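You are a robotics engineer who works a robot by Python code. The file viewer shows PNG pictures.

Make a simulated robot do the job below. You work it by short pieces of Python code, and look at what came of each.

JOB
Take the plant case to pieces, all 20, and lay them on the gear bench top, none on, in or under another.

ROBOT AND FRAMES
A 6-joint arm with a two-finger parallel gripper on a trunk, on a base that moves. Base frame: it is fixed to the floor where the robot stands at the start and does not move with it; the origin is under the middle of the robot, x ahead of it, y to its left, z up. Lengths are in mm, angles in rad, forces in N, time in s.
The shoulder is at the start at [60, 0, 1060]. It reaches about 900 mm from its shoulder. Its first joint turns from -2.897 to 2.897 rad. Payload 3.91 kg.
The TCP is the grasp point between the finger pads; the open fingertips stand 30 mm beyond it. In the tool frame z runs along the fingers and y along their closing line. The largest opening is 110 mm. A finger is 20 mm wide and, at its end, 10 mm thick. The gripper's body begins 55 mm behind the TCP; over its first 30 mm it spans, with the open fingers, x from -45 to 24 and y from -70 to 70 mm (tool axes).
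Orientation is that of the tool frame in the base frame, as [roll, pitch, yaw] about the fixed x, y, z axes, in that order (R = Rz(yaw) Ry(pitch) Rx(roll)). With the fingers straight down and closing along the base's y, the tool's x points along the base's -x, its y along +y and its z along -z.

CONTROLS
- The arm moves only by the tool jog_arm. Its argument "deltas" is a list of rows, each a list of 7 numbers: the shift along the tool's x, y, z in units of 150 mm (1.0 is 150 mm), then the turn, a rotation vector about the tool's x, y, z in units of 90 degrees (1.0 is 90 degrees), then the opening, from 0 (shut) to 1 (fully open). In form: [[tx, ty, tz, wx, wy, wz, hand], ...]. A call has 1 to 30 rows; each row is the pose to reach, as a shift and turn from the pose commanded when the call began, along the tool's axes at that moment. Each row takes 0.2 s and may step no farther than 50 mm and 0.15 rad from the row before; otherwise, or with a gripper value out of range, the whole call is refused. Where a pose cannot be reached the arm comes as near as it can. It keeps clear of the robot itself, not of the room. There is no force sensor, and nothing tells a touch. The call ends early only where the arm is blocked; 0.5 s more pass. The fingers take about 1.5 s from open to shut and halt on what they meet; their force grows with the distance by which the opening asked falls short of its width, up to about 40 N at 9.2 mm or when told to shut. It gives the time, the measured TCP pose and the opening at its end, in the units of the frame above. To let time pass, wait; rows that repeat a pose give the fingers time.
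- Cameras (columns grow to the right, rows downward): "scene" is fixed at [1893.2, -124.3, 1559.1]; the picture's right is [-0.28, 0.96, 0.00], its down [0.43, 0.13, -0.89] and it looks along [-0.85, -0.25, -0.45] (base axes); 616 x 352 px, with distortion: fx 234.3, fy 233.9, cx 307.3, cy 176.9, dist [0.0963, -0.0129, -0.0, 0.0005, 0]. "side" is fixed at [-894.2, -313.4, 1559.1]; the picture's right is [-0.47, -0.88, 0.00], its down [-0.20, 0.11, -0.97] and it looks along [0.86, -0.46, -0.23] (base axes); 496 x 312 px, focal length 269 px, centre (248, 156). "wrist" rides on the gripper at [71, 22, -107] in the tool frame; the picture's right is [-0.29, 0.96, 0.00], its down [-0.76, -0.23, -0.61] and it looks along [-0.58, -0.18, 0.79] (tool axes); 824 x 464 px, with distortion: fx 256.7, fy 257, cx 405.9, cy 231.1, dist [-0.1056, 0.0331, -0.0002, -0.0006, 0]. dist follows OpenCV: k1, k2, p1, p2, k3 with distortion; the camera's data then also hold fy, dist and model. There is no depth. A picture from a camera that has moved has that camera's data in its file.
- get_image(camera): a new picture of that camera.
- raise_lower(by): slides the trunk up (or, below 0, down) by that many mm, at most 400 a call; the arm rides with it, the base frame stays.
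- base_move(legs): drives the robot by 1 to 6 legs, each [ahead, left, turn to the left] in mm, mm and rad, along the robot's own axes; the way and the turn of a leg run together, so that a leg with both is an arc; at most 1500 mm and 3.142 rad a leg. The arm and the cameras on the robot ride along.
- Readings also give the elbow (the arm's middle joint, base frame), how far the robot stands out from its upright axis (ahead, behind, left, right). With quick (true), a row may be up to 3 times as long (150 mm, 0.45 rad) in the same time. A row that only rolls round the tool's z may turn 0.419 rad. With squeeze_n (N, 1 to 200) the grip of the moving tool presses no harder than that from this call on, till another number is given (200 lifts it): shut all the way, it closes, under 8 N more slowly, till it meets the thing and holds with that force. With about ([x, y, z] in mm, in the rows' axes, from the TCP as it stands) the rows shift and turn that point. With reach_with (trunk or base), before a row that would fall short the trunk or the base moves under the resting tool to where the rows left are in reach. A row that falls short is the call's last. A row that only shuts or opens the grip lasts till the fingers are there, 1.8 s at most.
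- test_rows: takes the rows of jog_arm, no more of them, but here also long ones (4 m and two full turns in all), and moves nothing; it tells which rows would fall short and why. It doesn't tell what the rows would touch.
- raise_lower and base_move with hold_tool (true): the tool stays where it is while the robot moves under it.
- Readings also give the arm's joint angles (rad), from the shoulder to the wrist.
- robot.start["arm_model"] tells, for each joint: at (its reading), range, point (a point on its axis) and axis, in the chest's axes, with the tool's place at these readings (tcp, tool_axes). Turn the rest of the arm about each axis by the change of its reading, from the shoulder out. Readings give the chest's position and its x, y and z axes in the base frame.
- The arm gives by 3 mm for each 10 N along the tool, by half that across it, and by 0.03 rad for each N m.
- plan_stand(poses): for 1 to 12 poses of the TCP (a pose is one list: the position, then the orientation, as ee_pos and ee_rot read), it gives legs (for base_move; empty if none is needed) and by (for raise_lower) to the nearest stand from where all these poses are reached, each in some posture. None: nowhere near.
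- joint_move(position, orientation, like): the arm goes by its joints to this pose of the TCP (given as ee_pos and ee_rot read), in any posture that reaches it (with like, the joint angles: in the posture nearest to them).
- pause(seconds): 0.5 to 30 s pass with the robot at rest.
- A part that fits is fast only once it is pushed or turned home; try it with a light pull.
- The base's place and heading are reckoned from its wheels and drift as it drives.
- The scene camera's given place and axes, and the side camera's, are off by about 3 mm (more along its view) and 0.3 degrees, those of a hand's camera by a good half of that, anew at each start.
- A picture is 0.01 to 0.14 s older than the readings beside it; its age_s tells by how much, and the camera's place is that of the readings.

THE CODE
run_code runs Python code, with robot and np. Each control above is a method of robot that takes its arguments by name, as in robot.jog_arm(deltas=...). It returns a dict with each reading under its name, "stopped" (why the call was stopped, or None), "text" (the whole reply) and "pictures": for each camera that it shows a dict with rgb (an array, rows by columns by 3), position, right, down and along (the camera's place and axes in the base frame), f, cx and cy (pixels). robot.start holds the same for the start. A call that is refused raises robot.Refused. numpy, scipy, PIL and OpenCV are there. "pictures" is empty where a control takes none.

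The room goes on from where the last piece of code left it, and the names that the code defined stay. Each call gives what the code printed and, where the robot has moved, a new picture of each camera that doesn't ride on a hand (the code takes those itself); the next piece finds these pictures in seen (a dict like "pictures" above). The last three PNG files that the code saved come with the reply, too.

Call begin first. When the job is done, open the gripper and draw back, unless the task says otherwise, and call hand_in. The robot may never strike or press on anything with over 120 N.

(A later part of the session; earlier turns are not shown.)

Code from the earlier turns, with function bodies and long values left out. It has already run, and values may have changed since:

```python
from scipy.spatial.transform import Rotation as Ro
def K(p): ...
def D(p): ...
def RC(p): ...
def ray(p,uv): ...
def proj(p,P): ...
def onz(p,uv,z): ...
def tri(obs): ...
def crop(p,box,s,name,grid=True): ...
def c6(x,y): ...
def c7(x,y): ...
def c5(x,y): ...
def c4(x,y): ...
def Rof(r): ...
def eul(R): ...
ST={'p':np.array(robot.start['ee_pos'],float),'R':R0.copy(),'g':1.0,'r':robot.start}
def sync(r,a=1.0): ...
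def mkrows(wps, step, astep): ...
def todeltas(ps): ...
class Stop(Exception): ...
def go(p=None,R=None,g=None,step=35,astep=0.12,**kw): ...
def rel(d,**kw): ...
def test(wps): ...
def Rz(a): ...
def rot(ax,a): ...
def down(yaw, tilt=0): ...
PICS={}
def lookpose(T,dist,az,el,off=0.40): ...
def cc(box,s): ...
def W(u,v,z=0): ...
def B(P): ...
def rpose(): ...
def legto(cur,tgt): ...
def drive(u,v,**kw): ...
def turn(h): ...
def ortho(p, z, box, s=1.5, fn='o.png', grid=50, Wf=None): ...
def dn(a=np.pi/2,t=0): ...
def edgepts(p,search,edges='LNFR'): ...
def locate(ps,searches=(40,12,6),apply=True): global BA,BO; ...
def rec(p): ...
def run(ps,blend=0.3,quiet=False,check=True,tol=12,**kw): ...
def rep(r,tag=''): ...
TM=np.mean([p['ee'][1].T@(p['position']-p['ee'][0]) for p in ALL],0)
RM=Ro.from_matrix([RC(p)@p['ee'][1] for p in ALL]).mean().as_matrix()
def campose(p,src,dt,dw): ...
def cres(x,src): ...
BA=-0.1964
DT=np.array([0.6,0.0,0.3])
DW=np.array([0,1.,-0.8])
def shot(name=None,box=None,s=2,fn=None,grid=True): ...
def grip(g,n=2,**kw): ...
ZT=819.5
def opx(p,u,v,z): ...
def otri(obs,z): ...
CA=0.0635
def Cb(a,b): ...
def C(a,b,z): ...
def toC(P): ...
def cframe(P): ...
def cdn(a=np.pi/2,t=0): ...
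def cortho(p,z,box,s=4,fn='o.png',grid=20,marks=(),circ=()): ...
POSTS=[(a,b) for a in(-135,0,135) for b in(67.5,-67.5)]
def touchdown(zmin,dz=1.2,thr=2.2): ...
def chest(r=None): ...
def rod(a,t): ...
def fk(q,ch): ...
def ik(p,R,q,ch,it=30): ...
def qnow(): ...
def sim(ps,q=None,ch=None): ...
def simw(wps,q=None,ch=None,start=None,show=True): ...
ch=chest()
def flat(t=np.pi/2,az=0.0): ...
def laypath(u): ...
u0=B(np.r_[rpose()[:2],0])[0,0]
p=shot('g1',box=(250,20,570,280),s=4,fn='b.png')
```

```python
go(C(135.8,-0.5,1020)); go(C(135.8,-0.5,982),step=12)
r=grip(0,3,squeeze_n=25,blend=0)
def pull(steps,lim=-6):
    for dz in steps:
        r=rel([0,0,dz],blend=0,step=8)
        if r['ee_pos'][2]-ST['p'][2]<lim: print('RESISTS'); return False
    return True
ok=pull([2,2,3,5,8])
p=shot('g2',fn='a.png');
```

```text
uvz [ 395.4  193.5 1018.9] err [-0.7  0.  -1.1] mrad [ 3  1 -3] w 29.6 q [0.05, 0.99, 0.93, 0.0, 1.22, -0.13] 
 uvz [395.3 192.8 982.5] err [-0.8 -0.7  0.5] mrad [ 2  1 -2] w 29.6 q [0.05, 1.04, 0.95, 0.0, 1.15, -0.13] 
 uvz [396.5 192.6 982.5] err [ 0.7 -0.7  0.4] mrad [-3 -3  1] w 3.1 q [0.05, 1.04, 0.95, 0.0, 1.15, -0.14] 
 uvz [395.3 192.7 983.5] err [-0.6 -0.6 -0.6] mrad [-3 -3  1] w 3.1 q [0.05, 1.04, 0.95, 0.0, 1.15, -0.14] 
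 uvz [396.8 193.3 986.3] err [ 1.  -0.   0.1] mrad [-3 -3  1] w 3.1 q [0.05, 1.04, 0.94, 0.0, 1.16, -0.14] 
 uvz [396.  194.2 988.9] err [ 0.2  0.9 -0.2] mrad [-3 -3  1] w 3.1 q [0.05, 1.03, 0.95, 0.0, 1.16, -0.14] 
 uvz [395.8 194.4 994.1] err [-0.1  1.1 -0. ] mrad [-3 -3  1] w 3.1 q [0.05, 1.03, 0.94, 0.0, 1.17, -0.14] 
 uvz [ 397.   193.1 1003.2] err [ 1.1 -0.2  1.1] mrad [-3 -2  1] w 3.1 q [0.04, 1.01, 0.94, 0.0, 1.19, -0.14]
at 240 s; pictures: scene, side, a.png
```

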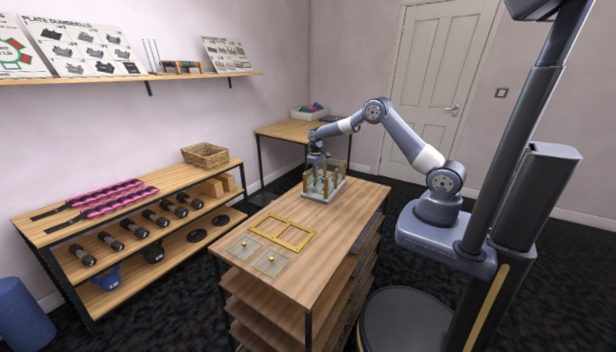

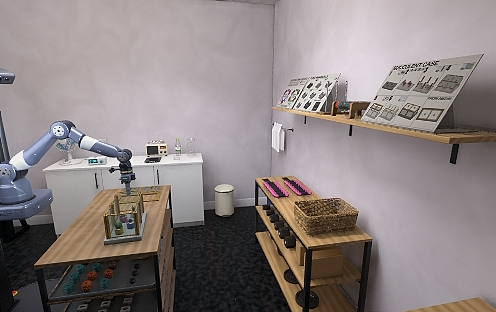

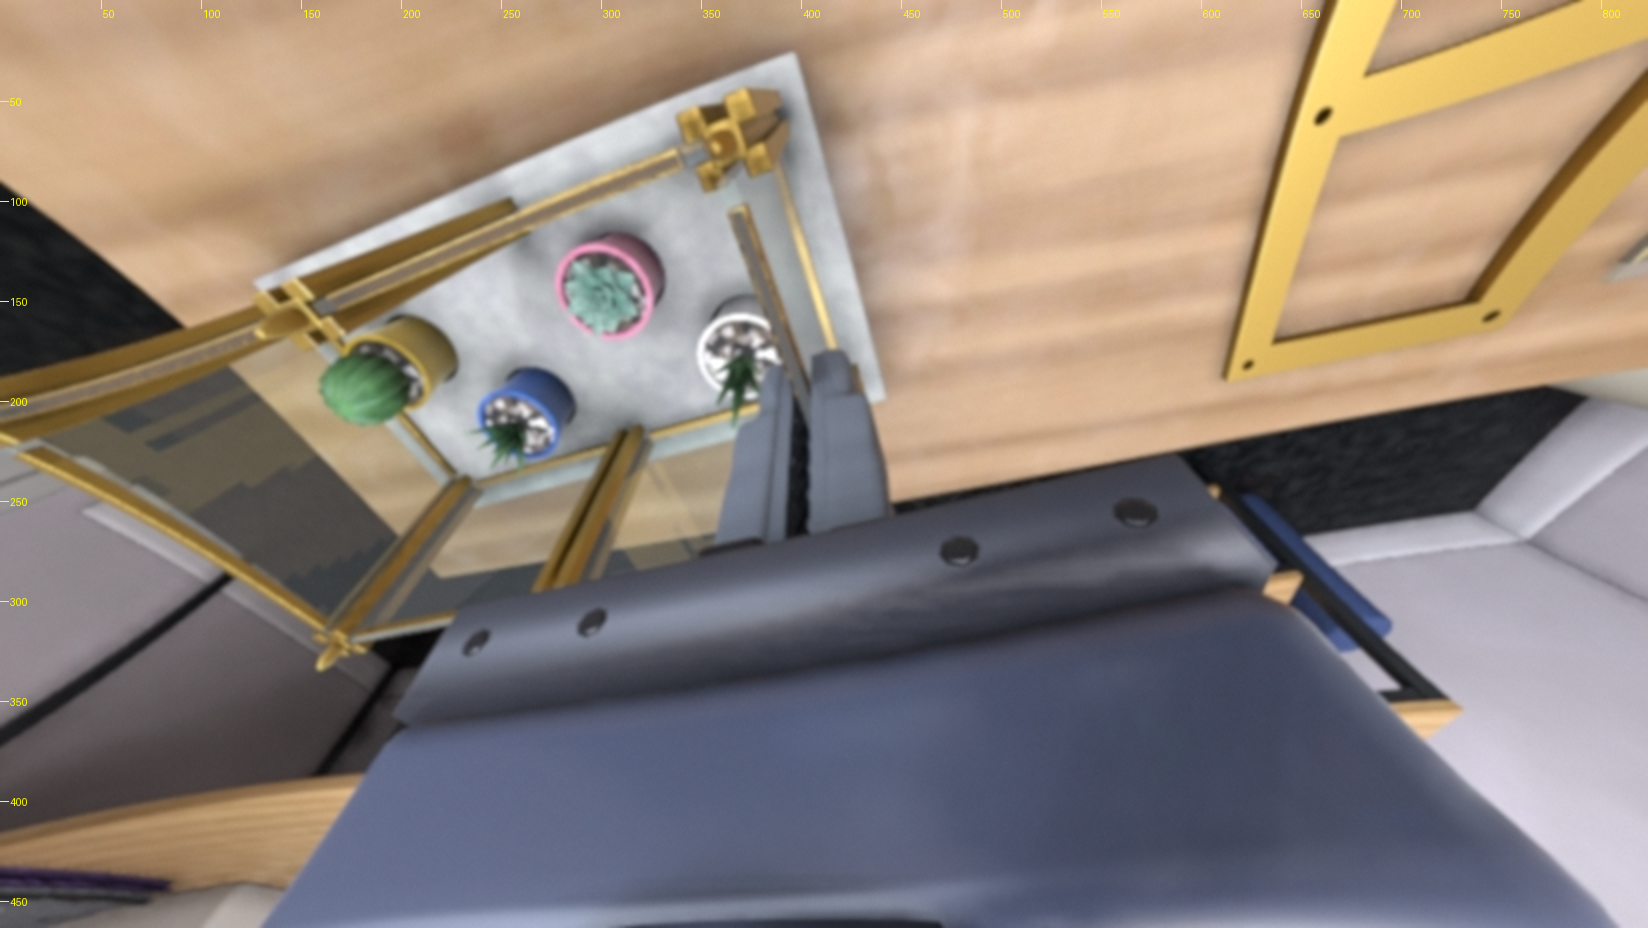

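```python
ok=pull([30,30,30,30,20,18])
p=shot('g3',fn='a.png');
def laypath(u,az):
    return [(W(u,520,1120),dn(az)),(W(u,560,1030),flat(0.8,az)),(W(u,556,920),flat(az=az)),(W(u,556,850),flat(az=az))]
wp=[(W(650,380,1160),dn(np.pi))]+laypath(890,np.pi)
simw(wp); test(wp);
```

```text
uvz [ 396.3  192.4 1033. ] err [ 0.4 -0.9  0.8] mrad [-3 -3  1] w 3.1 q [0.05, 0.98, 0.92, 0.0, 1.25, -0.14] 
 uvz [ 395.6  193.6 1061.6] err [-0.2  0.3 -0.6] mrad [-3 -3  1] w 3.1 q [0.05, 0.94, 0.88, 0.0, 1.31, -0.14] 
 uvz [ 395.9  193.7 1092.4] err [0.1 0.4 0.2] mrad [-3 -3  1] w 3.1 q [0.05, 0.91, 0.85, 0.0, 1.38, -0.14] 
 uvz [ 395.9  194.  1122.1] err [-0.   0.7 -0.1] mrad [-1 -3  0] w 3.1 q [0.05, 0.89, 0.8, 0.0, 1.45, -0.14] 
 uvz [ 395.   194.8 1141. ] err [-0.9  1.5 -1.2] mrad [-1 -3  0] w 3.1 q [0.05, 0.87, 0.77, 0.0, 1.5, -0.14] 
 uvz [ 396.2  193.3 1159.3] err [ 0.3 -0.  -0.9] mrad [-3 -3  1] w 3.1 q [0.05, 0.87, 0.73, 0.0, 1.55, -0.13] 
sim err 0.000 marg [1.32, 0.49, 0.78, 1.24, 0.45, 1.78] min|q5| 0.93 jump 0.19 end [-1.54, 1.57, 1.23, -1.62, 1.55, 1.22]
every row is in reach
at 247 s; pictures: scene, side, a.png
```

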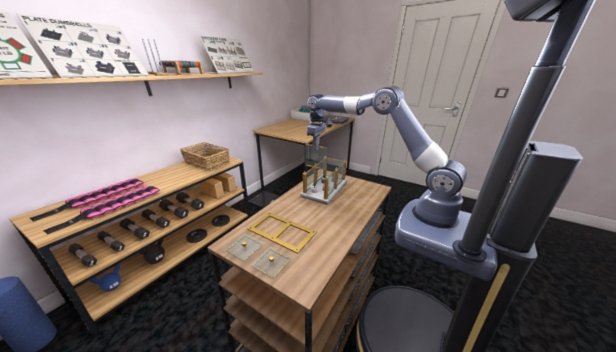

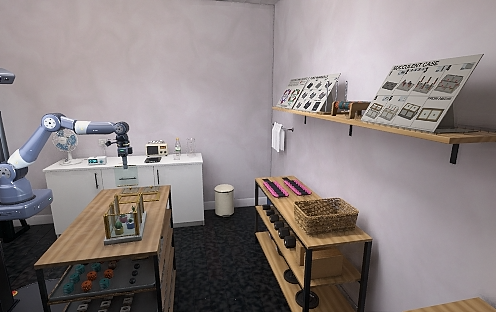

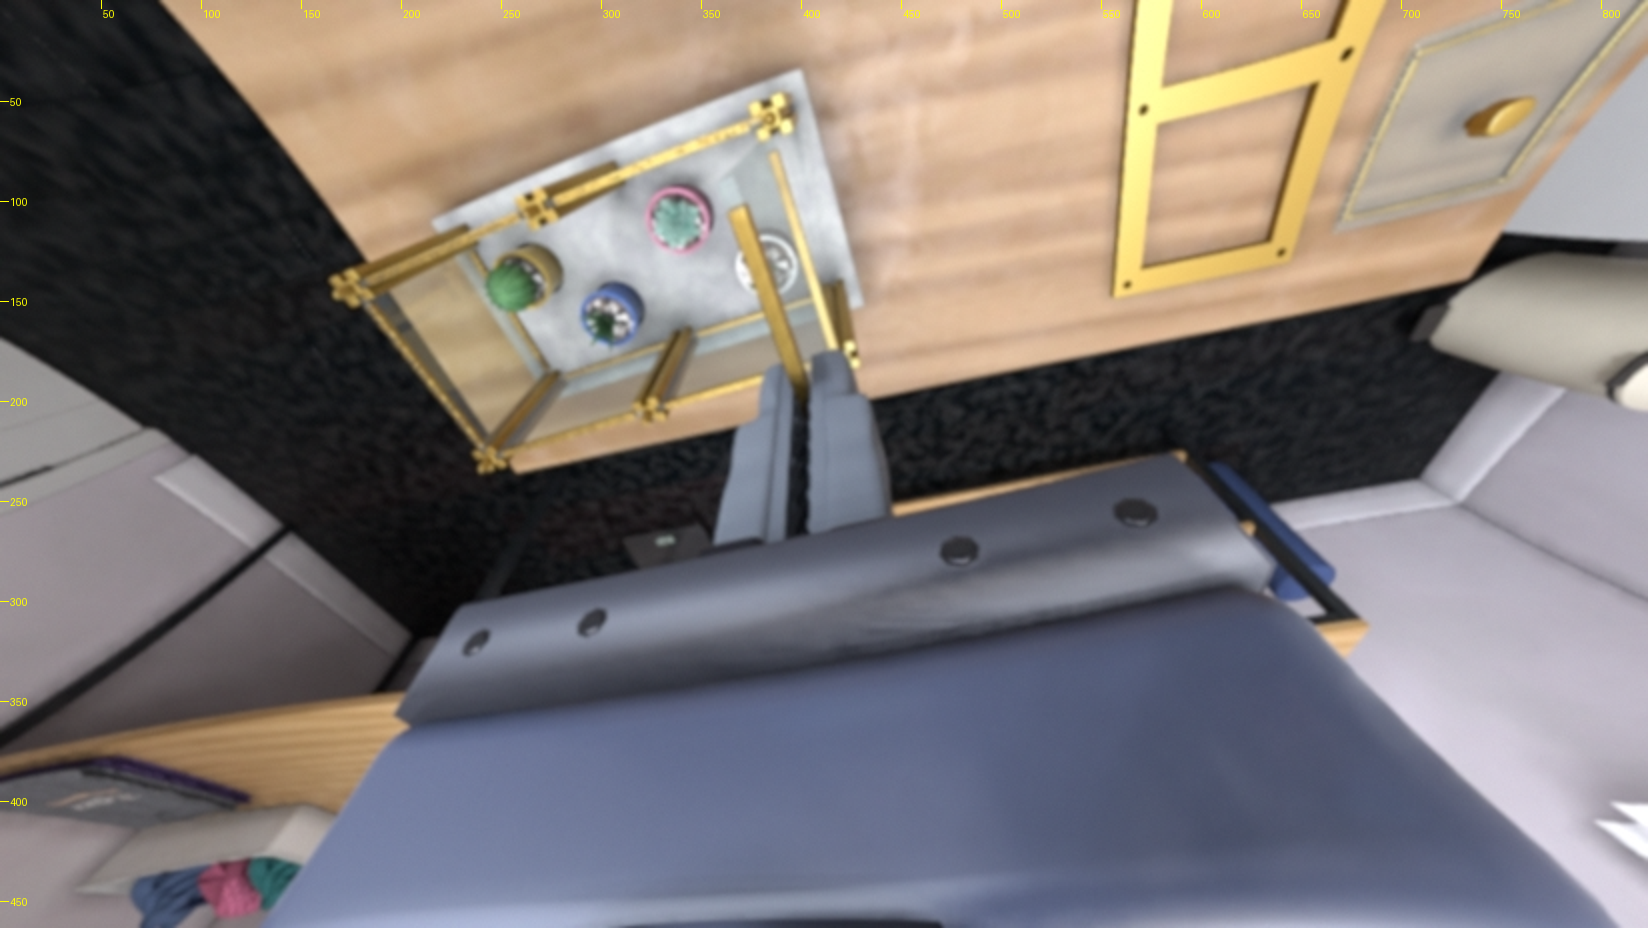

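```python
go(*wp[0]); p1=shot(); go(*wp[1]); p2=shot(); locate([p1,p2],(8,),apply=False)
for p,R in wp[2:]: go(p,R,step=30,astep=0.1)
p=shot('g4',fn='a.png'); crop(seen['scene'] if 0 else robot.get_image(camera='scene')['pictures']['scene'],(250,220,470,352),6,'b.png');
```

```text
uvz [ 649.   382.5 1160.7] err [-1.   2.5  0.7] mrad [ 2 -2 -1] w 3.1 q [-0.5, 0.47, 1.37, 0.0, 1.31, -1.1] 
 uvz [ 889.1  521.4 1121.2] err [-0.9  1.4  1.2] mrad [ 2 -2 -1] w 3.1 q [-1.06, 0.67, 1.18, 0.0, 1.29, -0.54] 
locate: shift [1.6 0.6 0. ] dang -0.0018 {'L': (24, 0.2, 1.3), 'F': (49, -0.0, 0.4), 'R': (50, 0.1, 0.7)} robot uv [437.9 847.4] hd -0.028
 uvz [ 889.8  561.7 1028.6] err [-0.2  1.7 -1.4] mrad [-7  0  7] w 3.1 q [-1.43, 0.77, 1.57, -1.05, 0.96, 0.53] 
 uvz [889.7 556.  920.4] err [-0.3  0.   0.4] mrad [0 1 0] w 3.1 q [-1.54, 1.38, 1.39, -1.62, 1.55, 1.19] 
 uvz [889.9 556.7 849.9] err [-0.1  0.7 -0.1] mrad [0 1 0] w 3.1 q [-1.54, 1.57, 1.23, -1.63, 1.55, 1.23]
at 260 s; pictures: scene, side, a.png, b.png
```

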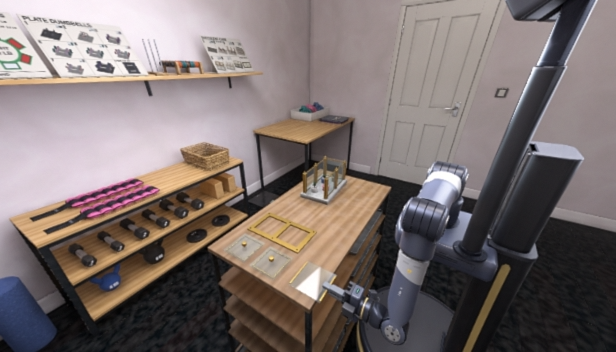

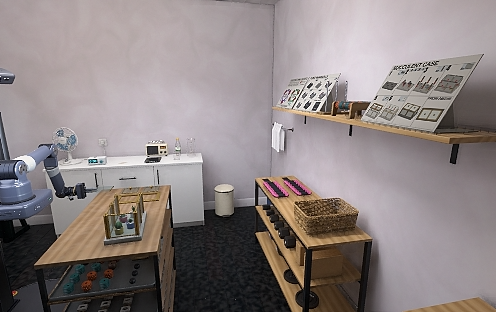

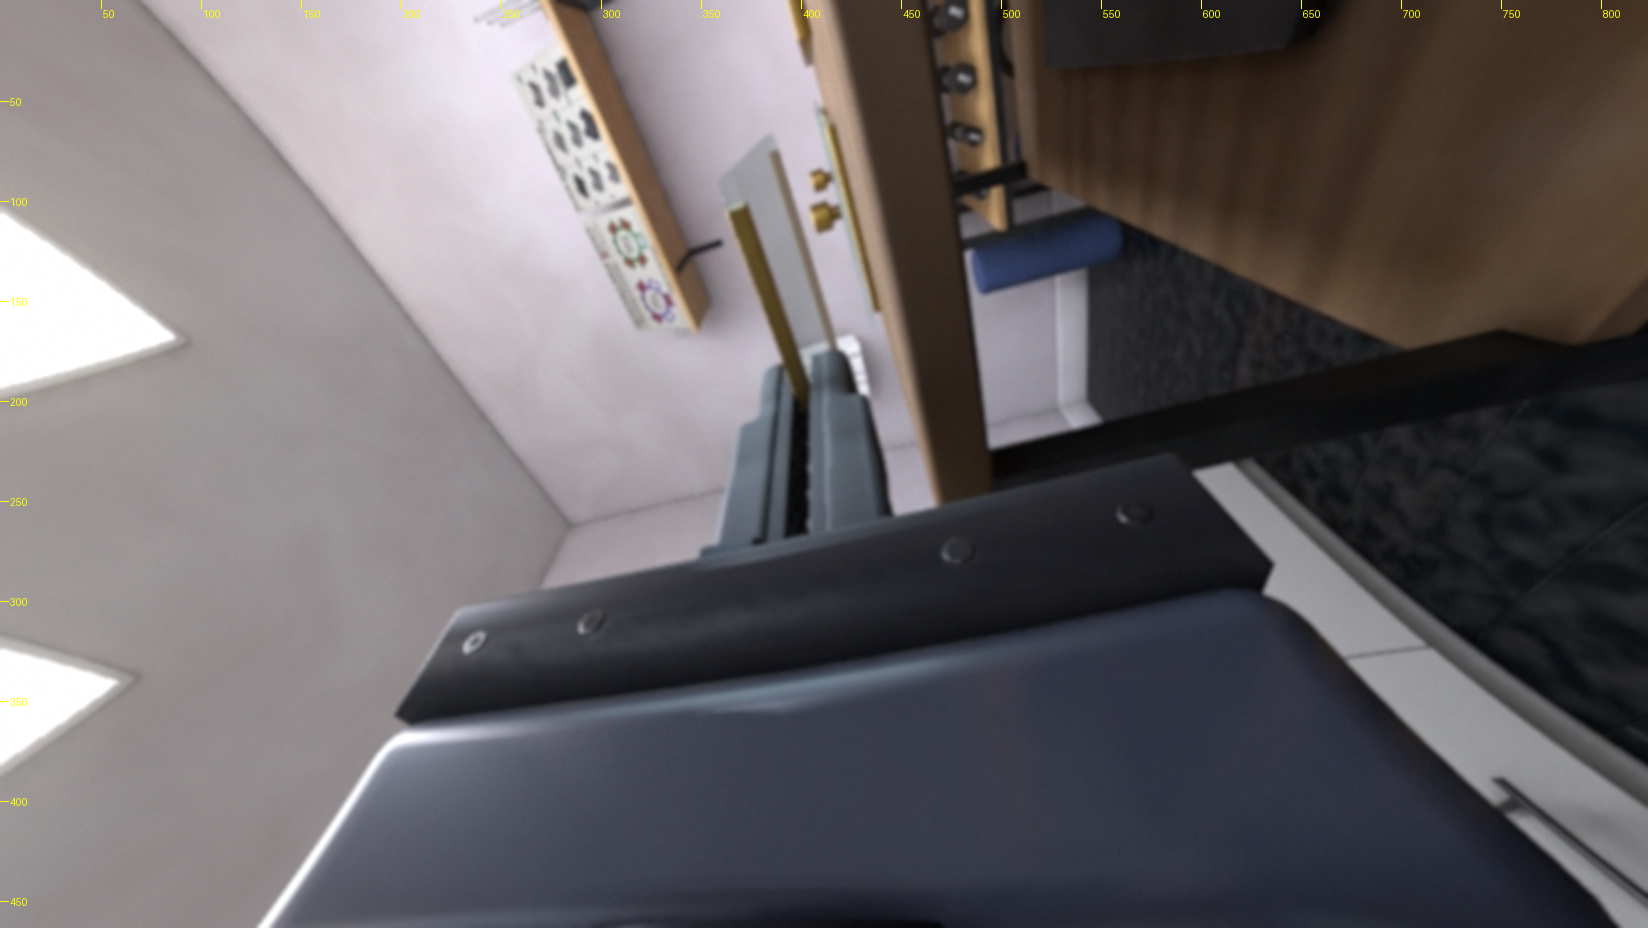

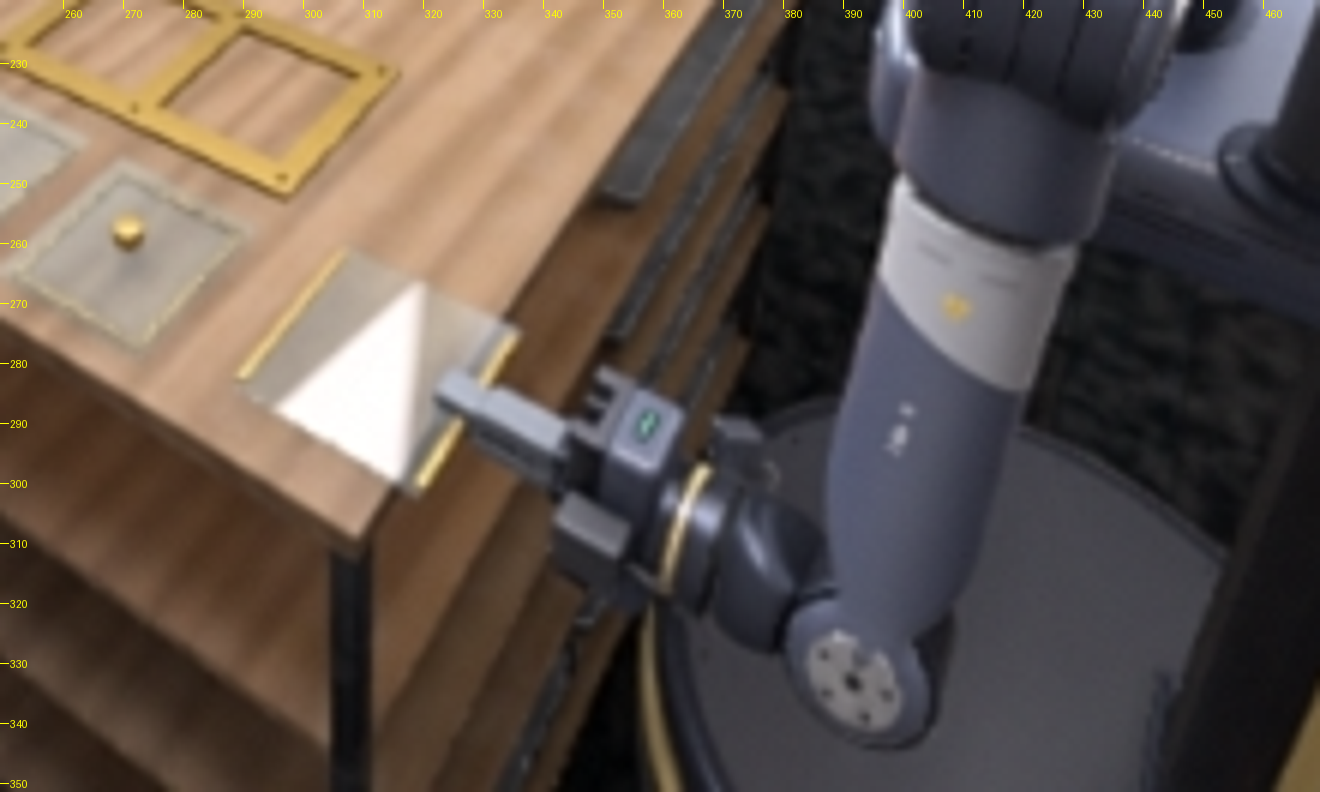

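```python
go(W(890,556,835),step=8); go(W(890,556,828),step=4); go(W(890,556,825),step=3)
p=shot('g5',box=(330,20,490,260),s=5,fn='a.png')
go(W(890,556,823.3),blend=0); go(W(890,556,822),blend=0)
p=shot('g6',box=(330,20,490,260),s=5,fn='b.png')
```

```text
uvz [890.2 555.8 835. ] err [ 0.2 -0.2  0. ] mrad [0 1 0] w 3.1 q [-1.54, 1.6, 1.2, -1.63, 1.55, 1.23] 
 uvz [888.9 555.4 828.7] err [-1.1 -0.6  0.7] mrad [0 0 0] w 3.1 q [-1.54, 1.62, 1.18, -1.63, 1.55, 1.23] 
 uvz [890.4 555.8 824.4] err [ 0.4 -0.2 -0.6] mrad [0 0 0] w 3.1 q [-1.54, 1.63, 1.17, -1.63, 1.55, 1.23] 
 uvz [891.6 555.1 823.4] err [ 1.6 -0.9  0.1] mrad [2 0 0] w 3.1 q [-1.54, 1.63, 1.17, -1.63, 1.55, 1.23] 
 uvz [889.9 556.4 822.2] err [-0.1  0.4  0.2] mrad [0 0 0] w 3.1 q [-1.54, 1.64, 1.16, -1.63, 1.55, 1.23]
at 263 s; pictures: scene, side, a.png, b.png
```

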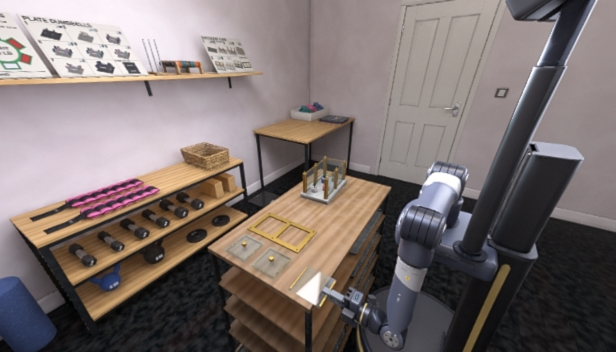

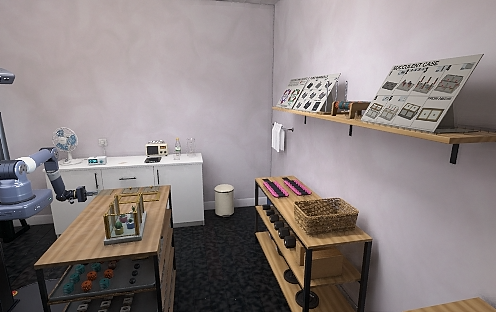

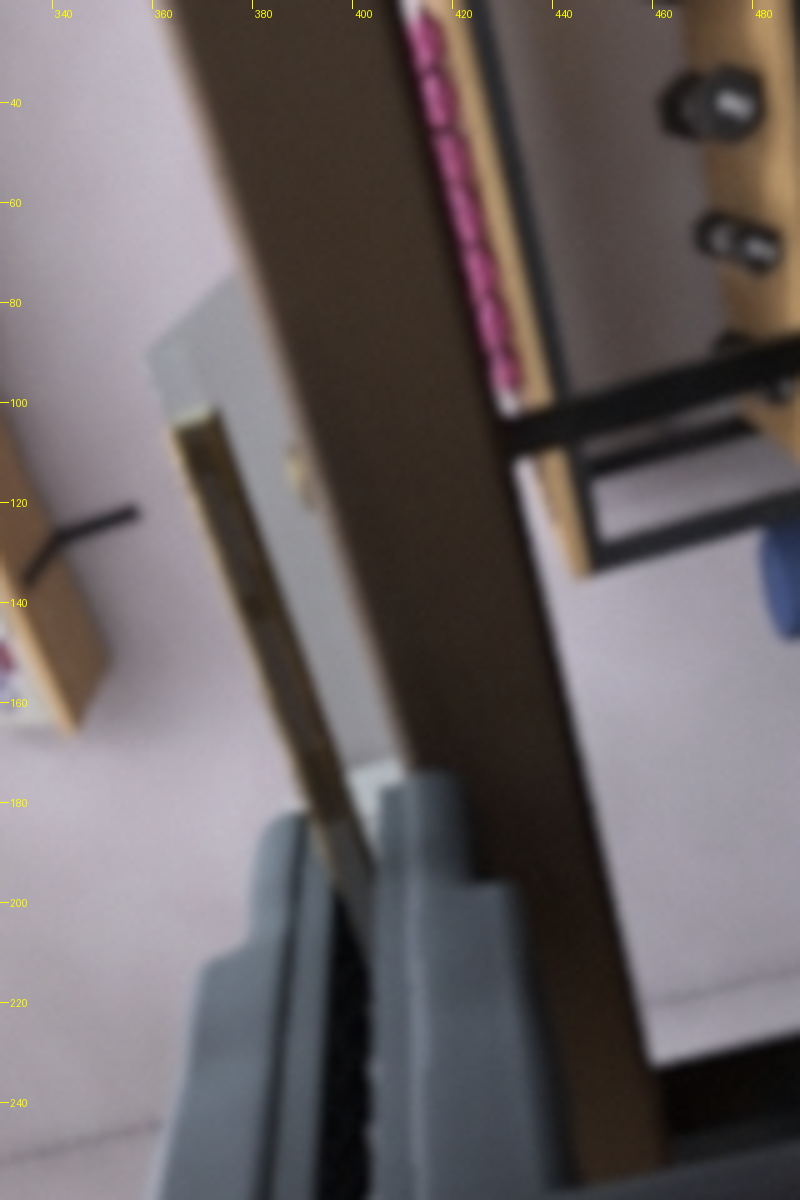

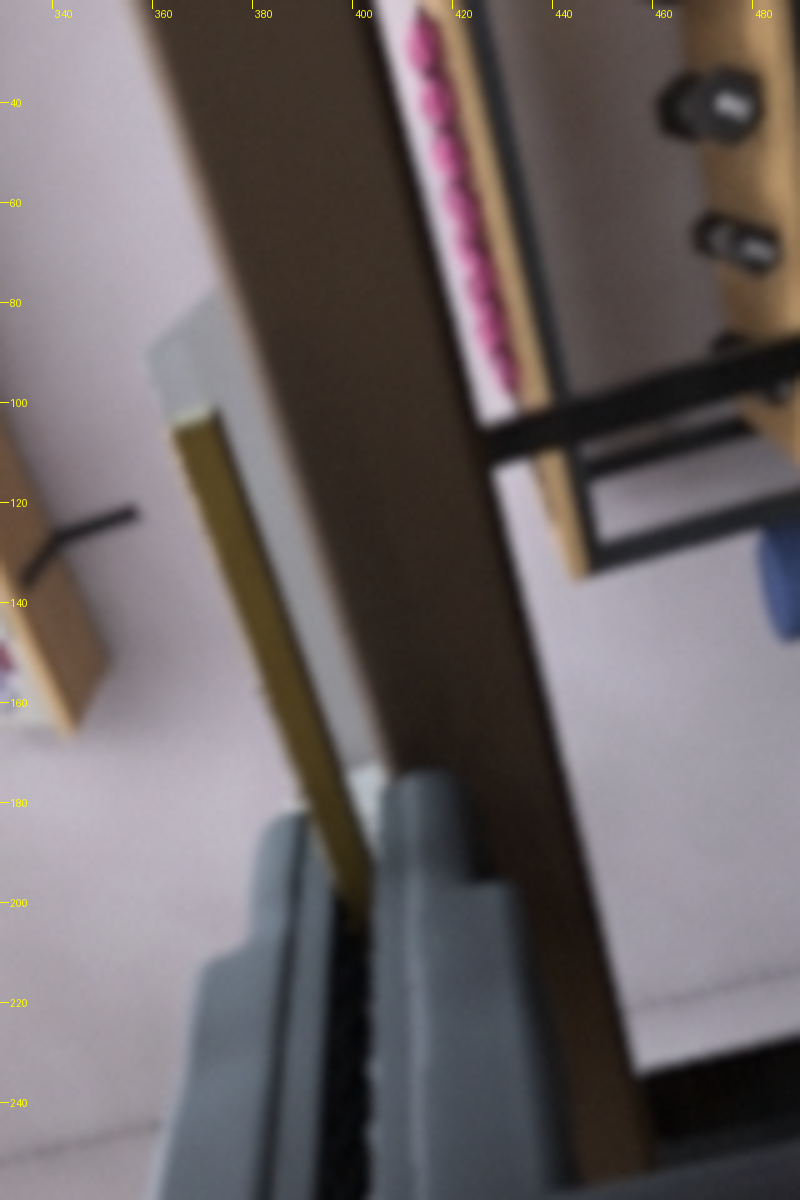

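```python
go(W(890,556,821.4),blend=0); grip(0.12,2); grip(0.3,2)
p=shot('g7',box=(330,20,490,260),s=4,fn='a.png')
go(W(890,600,821.4),step=15); go(W(890,600,920)); go(W(890,570,1000),flat(0.8,np.pi)); go(W(890,575,960),dn(np.pi),g=0.55)
p=shot('g8'); ortho(p,ZT+4,(780,1000,340,600),4,'b.png',grid=20);
```

```text
uvz [890.  555.6 823. ] err [-0.  -0.4  1.6] mrad [-1  0  0] w 3.1 q [-1.54, 1.64, 1.16, -1.63, 1.55, 1.23] 
 uvz [889.7 555.6 821.8] err [-0.3 -0.4  0.4] mrad [-1  2  0] w 13.4 q [-1.54, 1.64, 1.16, -1.63, 1.55, 1.23] 
 uvz [889.2 556.  822.2] err [-0.7  0.1  0.7] mrad [-1  2  0] w 33.1 q [-1.54, 1.64, 1.16, -1.63, 1.55, 1.23] 
 uvz [889.7 599.8 821.1] err [-0.3 -0.2 -0.3] mrad [0 1 0] w 33.1 q [-1.64, 1.64, 1.16, -1.53, 1.59, 1.23] 
 uvz [890.  600.6 919. ] err [ 0.   0.6 -1. ] mrad [1 2 0] w 33.1 q [-1.64, 1.38, 1.38, -1.53, 1.59, 1.19] 
 uvz [889.  570.1 999.2] err [-1.   0.1 -0.8] mrad [ 0 -5  2] w 33.1 q [-1.44, 0.83, 1.57, -1.08, 0.93, 0.61] 
 uvz [890.3 574.  960.4] err [ 0.3 -1.   0.4] mrad [-6  0 -1] w 60.2 q [-1.16, 0.86, 1.41, -0.0, 0.87, -0.44]
at 271 s; pictures: scene, side, a.png, b.png
```

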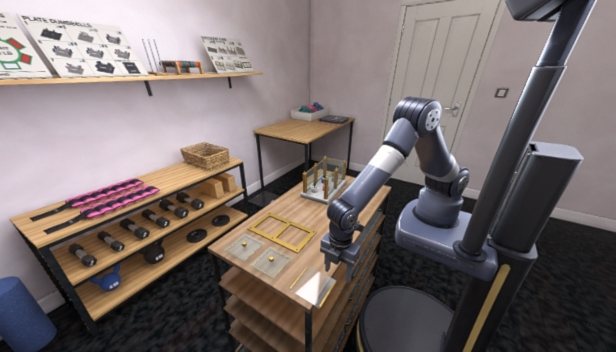

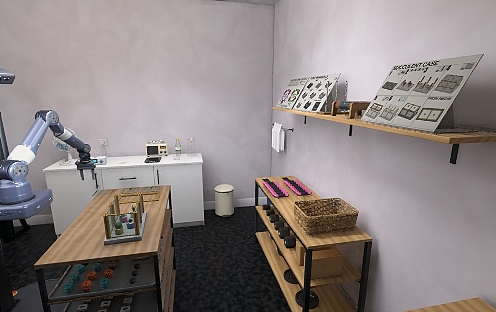

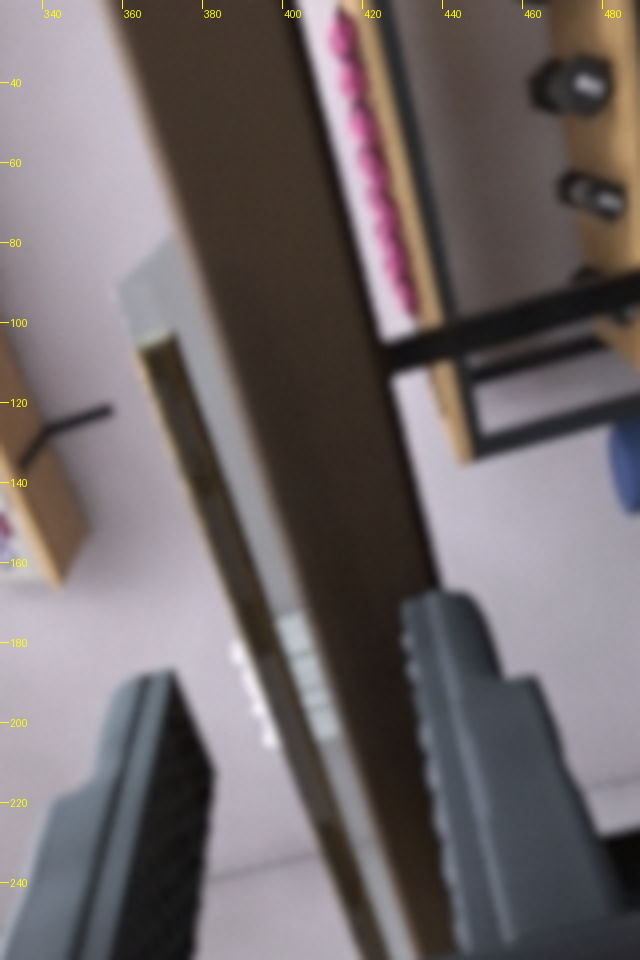

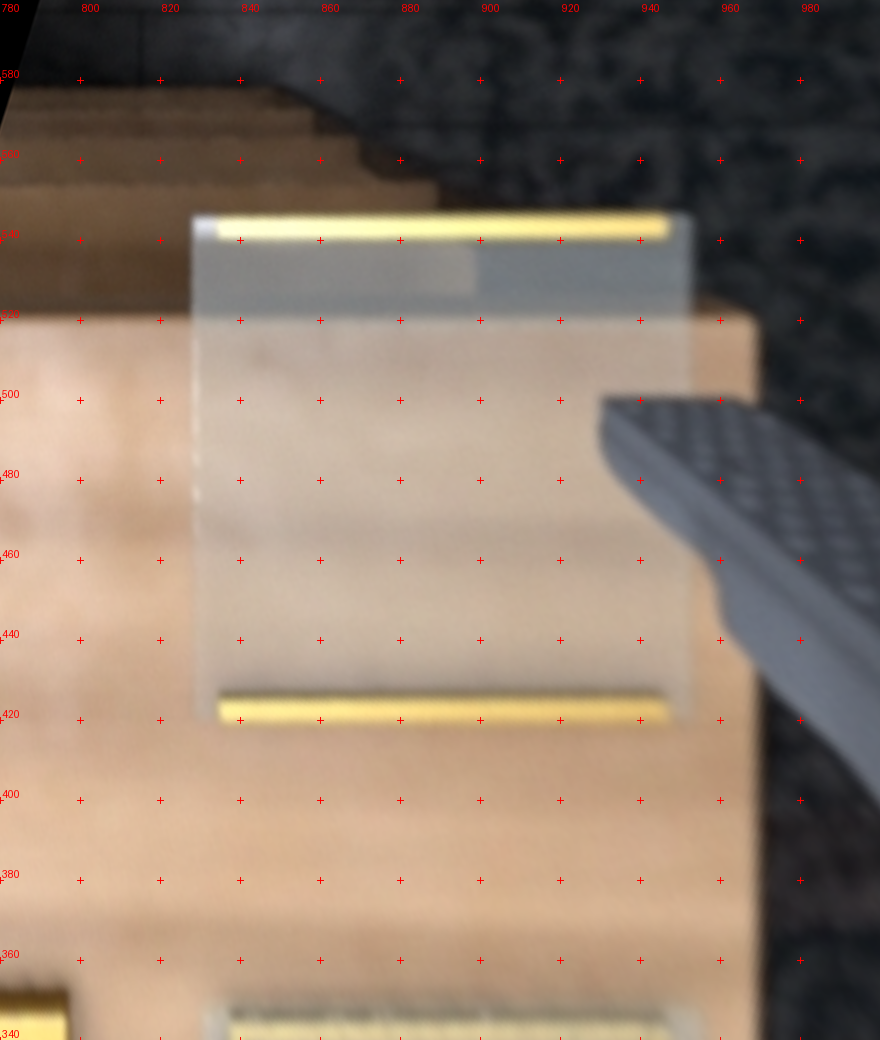

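```python
def pushin(u,vend=519):
    go(W(u,570,900),dn(np.pi/2),g=0.55); go(W(u,570,865),step=15); go(W(u,570,855),step=8); go(W(u,564,851),step=5)
    go(W(u,540,851),step=4,blend=0); go(W(u,vend,851),step=4,blend=0)
    go(W(u,vend+6,853),step=6,quiet=True); go(W(u,vend+6,960),g=1.0)
pushin(890)
p=shot('g9'); ortho(p,ZT+4,(780,1000,320,560),4,'b.png',grid=20);
```

```text
uvz [891.6 569.4 900.4] err [ 1.6 -0.6  0.4] mrad [0 3 1] w 60.2 q [-1.15, 0.99, 1.39, 0.0, 0.76, 1.12] 
 uvz [891.1 570.8 864.8] err [ 1.1  0.8 -0.2] mrad [1 3 4] w 60.2 q [-1.15, 1.07, 1.37, 0.0, 0.7, 1.12] 
 uvz [889.8 569.4 856.1] err [-0.2 -0.6  1.1] mrad [1 0 3] w 60.2 q [-1.15, 1.09, 1.37, 0.0, 0.69, 1.12] 
 uvz [890.9 564.3 850.4] err [ 0.9  0.3 -0.6] mrad [-1  0  1] w 60.2 q [-1.14, 1.1, 1.36, 0.0, 0.69, 1.11] 
 uvz [890.4 540.9 850.8] err [ 0.4  0.9 -0.2] mrad [-1  0  3] w 60.2 q [-1.1, 1.12, 1.31, 0.0, 0.71, 1.06] 
 uvz [888.2 519.1 851.2] err [-1.8  0.1  0.2] mrad [-1  0  3] w 60.2 q [-1.06, 1.13, 1.27, 0.0, 0.74, 1.03] 
 uvz [889.1 527.  960.6] err [-0.9  2.   0.6] mrad [-1  0  2] w 109.6 q [-1.07, 0.9, 1.32, 0.0, 0.92, 1.04]
at 282 s; pictures: scene, side, b.png
```

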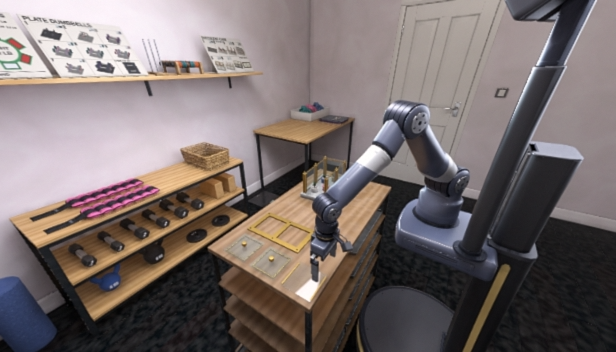

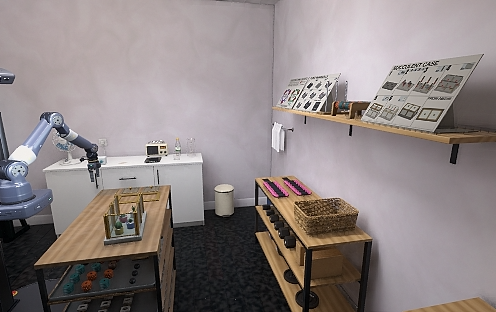

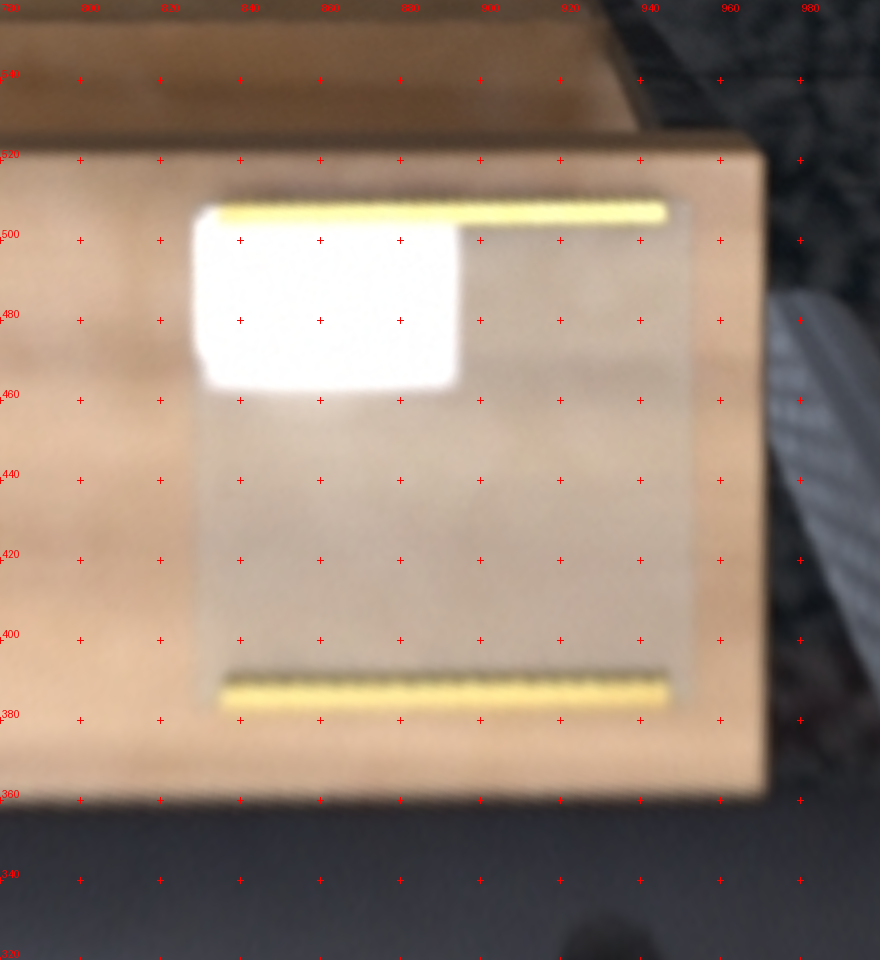

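```python
def survey(apply=True):
    u0=B(np.r_[rpose()[:2],0])[0,0]
    go(W(u0,440,1200),dn(np.pi/2+0.25,0.1),g=1.0 if ST['g']>0 else 0)
    p=shot(); locate(p,(30,12,6),apply); return p
go(W(700,480,1150)); go(W(440,440,1200),dn(np.pi/2+0.25,0.1))
drive(495,848); survey()
def hover_pane(a,b,az,name):
    go(C(a,b,1060),cdn(az),g=0.27); go(C(a,b,1020)); p=shot(name)
    box=(a-85,a+85,b-45,b+45) if abs(a)<100 else (a-45,a+45,b-85,b+85)
    cortho(p,973.5,box,8 if abs(a)<100 else 6,'a.png',marks=POSTS+[(a,b)],grid=10)
hover_pane(67.5,67.5,0,'h1')
```

```text
uvz [ 698.   482.4 1148.8] err [-2.   2.4 -1.2] mrad [-1 -2  1] w 109.6 q [-0.73, 0.34, 1.58, 0.0, 1.22, 0.69] 
 uvz [ 438.4  440.8 1198.3] err [-1.6  0.8 -1.7] mrad [-3 -3 -9] w 109.6 q [-0.03, 0.21, 1.6, -0.02, 1.44, -0.23] 
base [1064.5, 275.1, -1.79] uv [499.1 844.3] None
 uvz [ 499.1  439.9 1199.9] err [-0.  -0.1 -0.1] mrad [-1 -2 -2] w 109.6 q [-0.05, 0.21, 1.58, -0.02, 1.45, -0.22] 
locate: shift [1.5 0.1 0. ] dang -0.0009 {'L': (95, 0.0, 0.2), 'N': (38, 0.5, 0.6), 'F': (29, -0.6, 0.3)} robot uv [497.5 844.1] hd -0.025
 uvz [ 323.7  256.2 1059.2] err [ 0.1 -0.8 -0.8] mrad [ 8 -1  6] w 29.6 q [0.28, 0.84, 1.08, 0.0, 1.23, 1.19] 
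 uvz [ 325.7  258.  1019.8] err [ 2.1  0.9 -0.2] mrad [ 5 -1  5] w 29.6 q [0.28, 0.89, 1.12, 0.0, 1.14, 1.19]
at 294 s; pictures: scene, side, a.png
```

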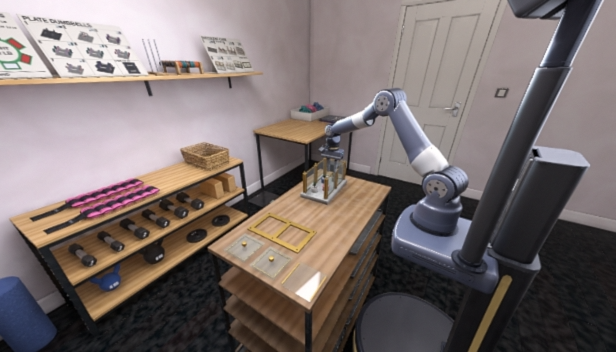

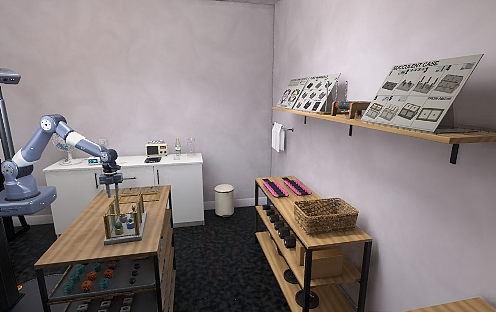

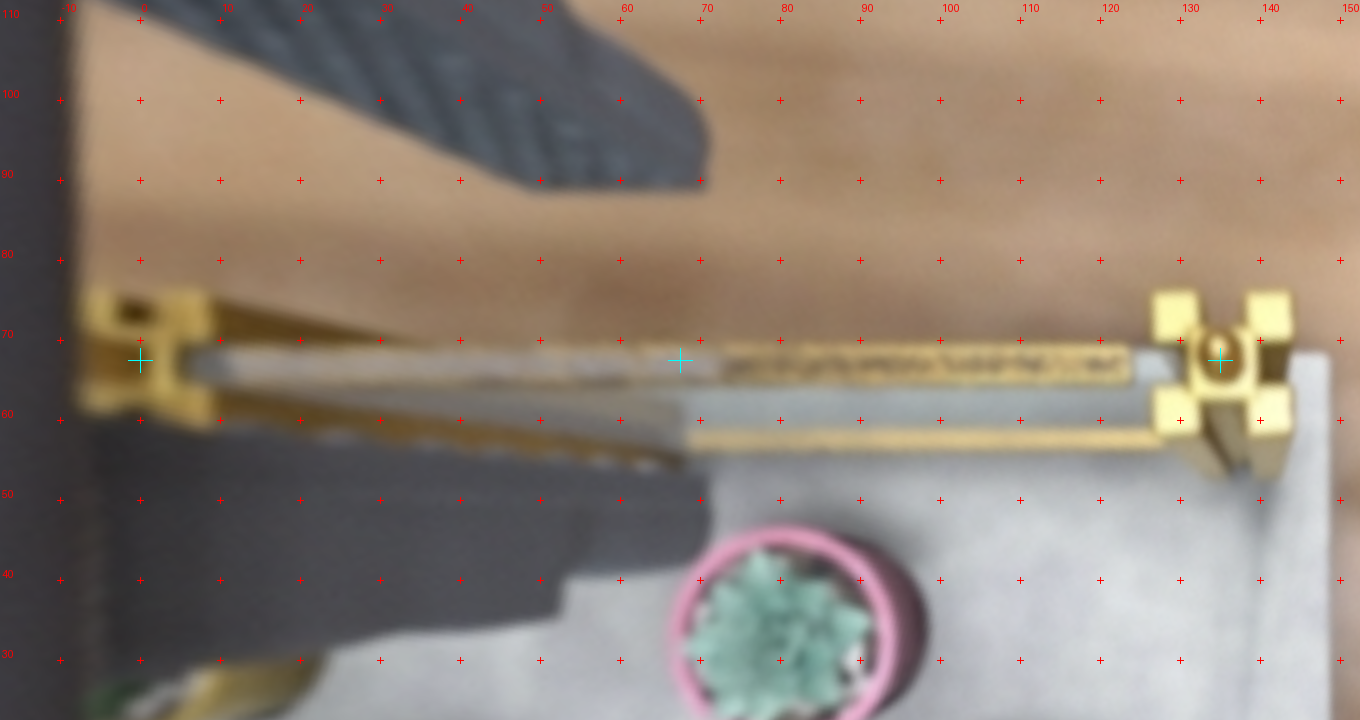

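```python
def toolC(p):
    R=RC(p).T@RM@Ro.from_rotvec(-DW/1000).as_matrix(); return toC(p['position']-R@(TM+DT))[0]
def cvec(a,b,z=0): return Rz(BA+CA)@np.array([a,b,z],float)
print(toolC(PICS['h1']),toolC(PICS['g1']))
def draw_pane(da,db,top=1150):
    rel(cvec(da,db),blend=0,quiet=True); rel([0,0,982-ST['p'][2]],step=12,blend=0)
    r=grip(0,3,squeeze_n=25,blend=0)
    assert 2<r['width']<6
    assert pull([3,5,12,30,30,30,30,top-982-140])
draw_pane(-0.8,-1.1)
p=shot('h2',fn='a.png');
wp=[(W(330,380,1160),dn(0))]+laypath(242,0)
simw(wp); test(wp);
```

```text
[  69.7   67.5 1020. ] [ 134.3   -0.5 1020.3]
 uvz [323.  255.1 982.6] err [-0.5 -1.1  0.6] mrad [ 4 -1  3] w 29.6 q [0.28, 0.96, 1.13, 0.0, 1.06, 1.19] 
 uvz [323.6 255.8 981.9] err [ 0.1 -0.4 -0.1] mrad [ 0  1 -1] w 3.1 q [0.28, 0.95, 1.13, -0.0, 1.06, 1.2] 
 uvz [323.6 256.8 986. ] err [0.1 0.6 1. ] mrad [-1  2  2] w 3.1 q [0.28, 0.95, 1.14, -0.0, 1.06, 1.2] 
 uvz [323.2 256.9 990.3] err [-0.3  0.8  0.3] mrad [-1  2  2] w 3.1 q [0.28, 0.94, 1.13, -0.0, 1.07, 1.2] 
 uvz [ 323.7  255.8 1001.8] err [ 0.2 -0.4 -0.2] mrad [-1  1  2] w 3.1 q [0.28, 0.92, 1.12, -0.0, 1.1, 1.2] 
 uvz [ 324.1  257.4 1031.9] err [ 0.6  1.2 -0.1] mrad [1 2 1] w 3.1 q [0.28, 0.88, 1.11, -0.0, 1.16, 1.19] 
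 uvz [ 324.9  255.1 1061.7] err [ 1.3 -1.  -0.3] mrad [2 2 0] w 3.1 q [0.28, 0.84, 1.08, -0.0, 1.23, 1.2] 
 uvz [ 323.5  256.7 1093.7] err [0.  0.5 1.7] mrad [0 0 0] w 3.1 q [0.28, 0.8, 1.04, -0.0, 1.3, 1.2] 
 uvz [ 323.1  255.7 1123.4] err [-0.4 -0.5  1.4] mrad [0 0 0] w 3.1 q [0.28, 0.78, 1.0, -0.0, 1.37, 1.19] 
 uvz [ 323.7  255.4 1150.4] err [ 0.2 -0.8  0.4] mrad [0 2 0] w 3.1 q [0.28, 0.76, 0.95, -0.0, 1.44, 1.19] 
sim err 0.000 marg [1.42, 0.47, 0.43, 1.15, 0.41, 1.18] min|q5| 0.65 jump 0.33 end [1.44, 1.59, 1.8, 1.67, 1.6, -1.82]
every row is in reach
at 305 s; pictures: scene, side, a.png
```

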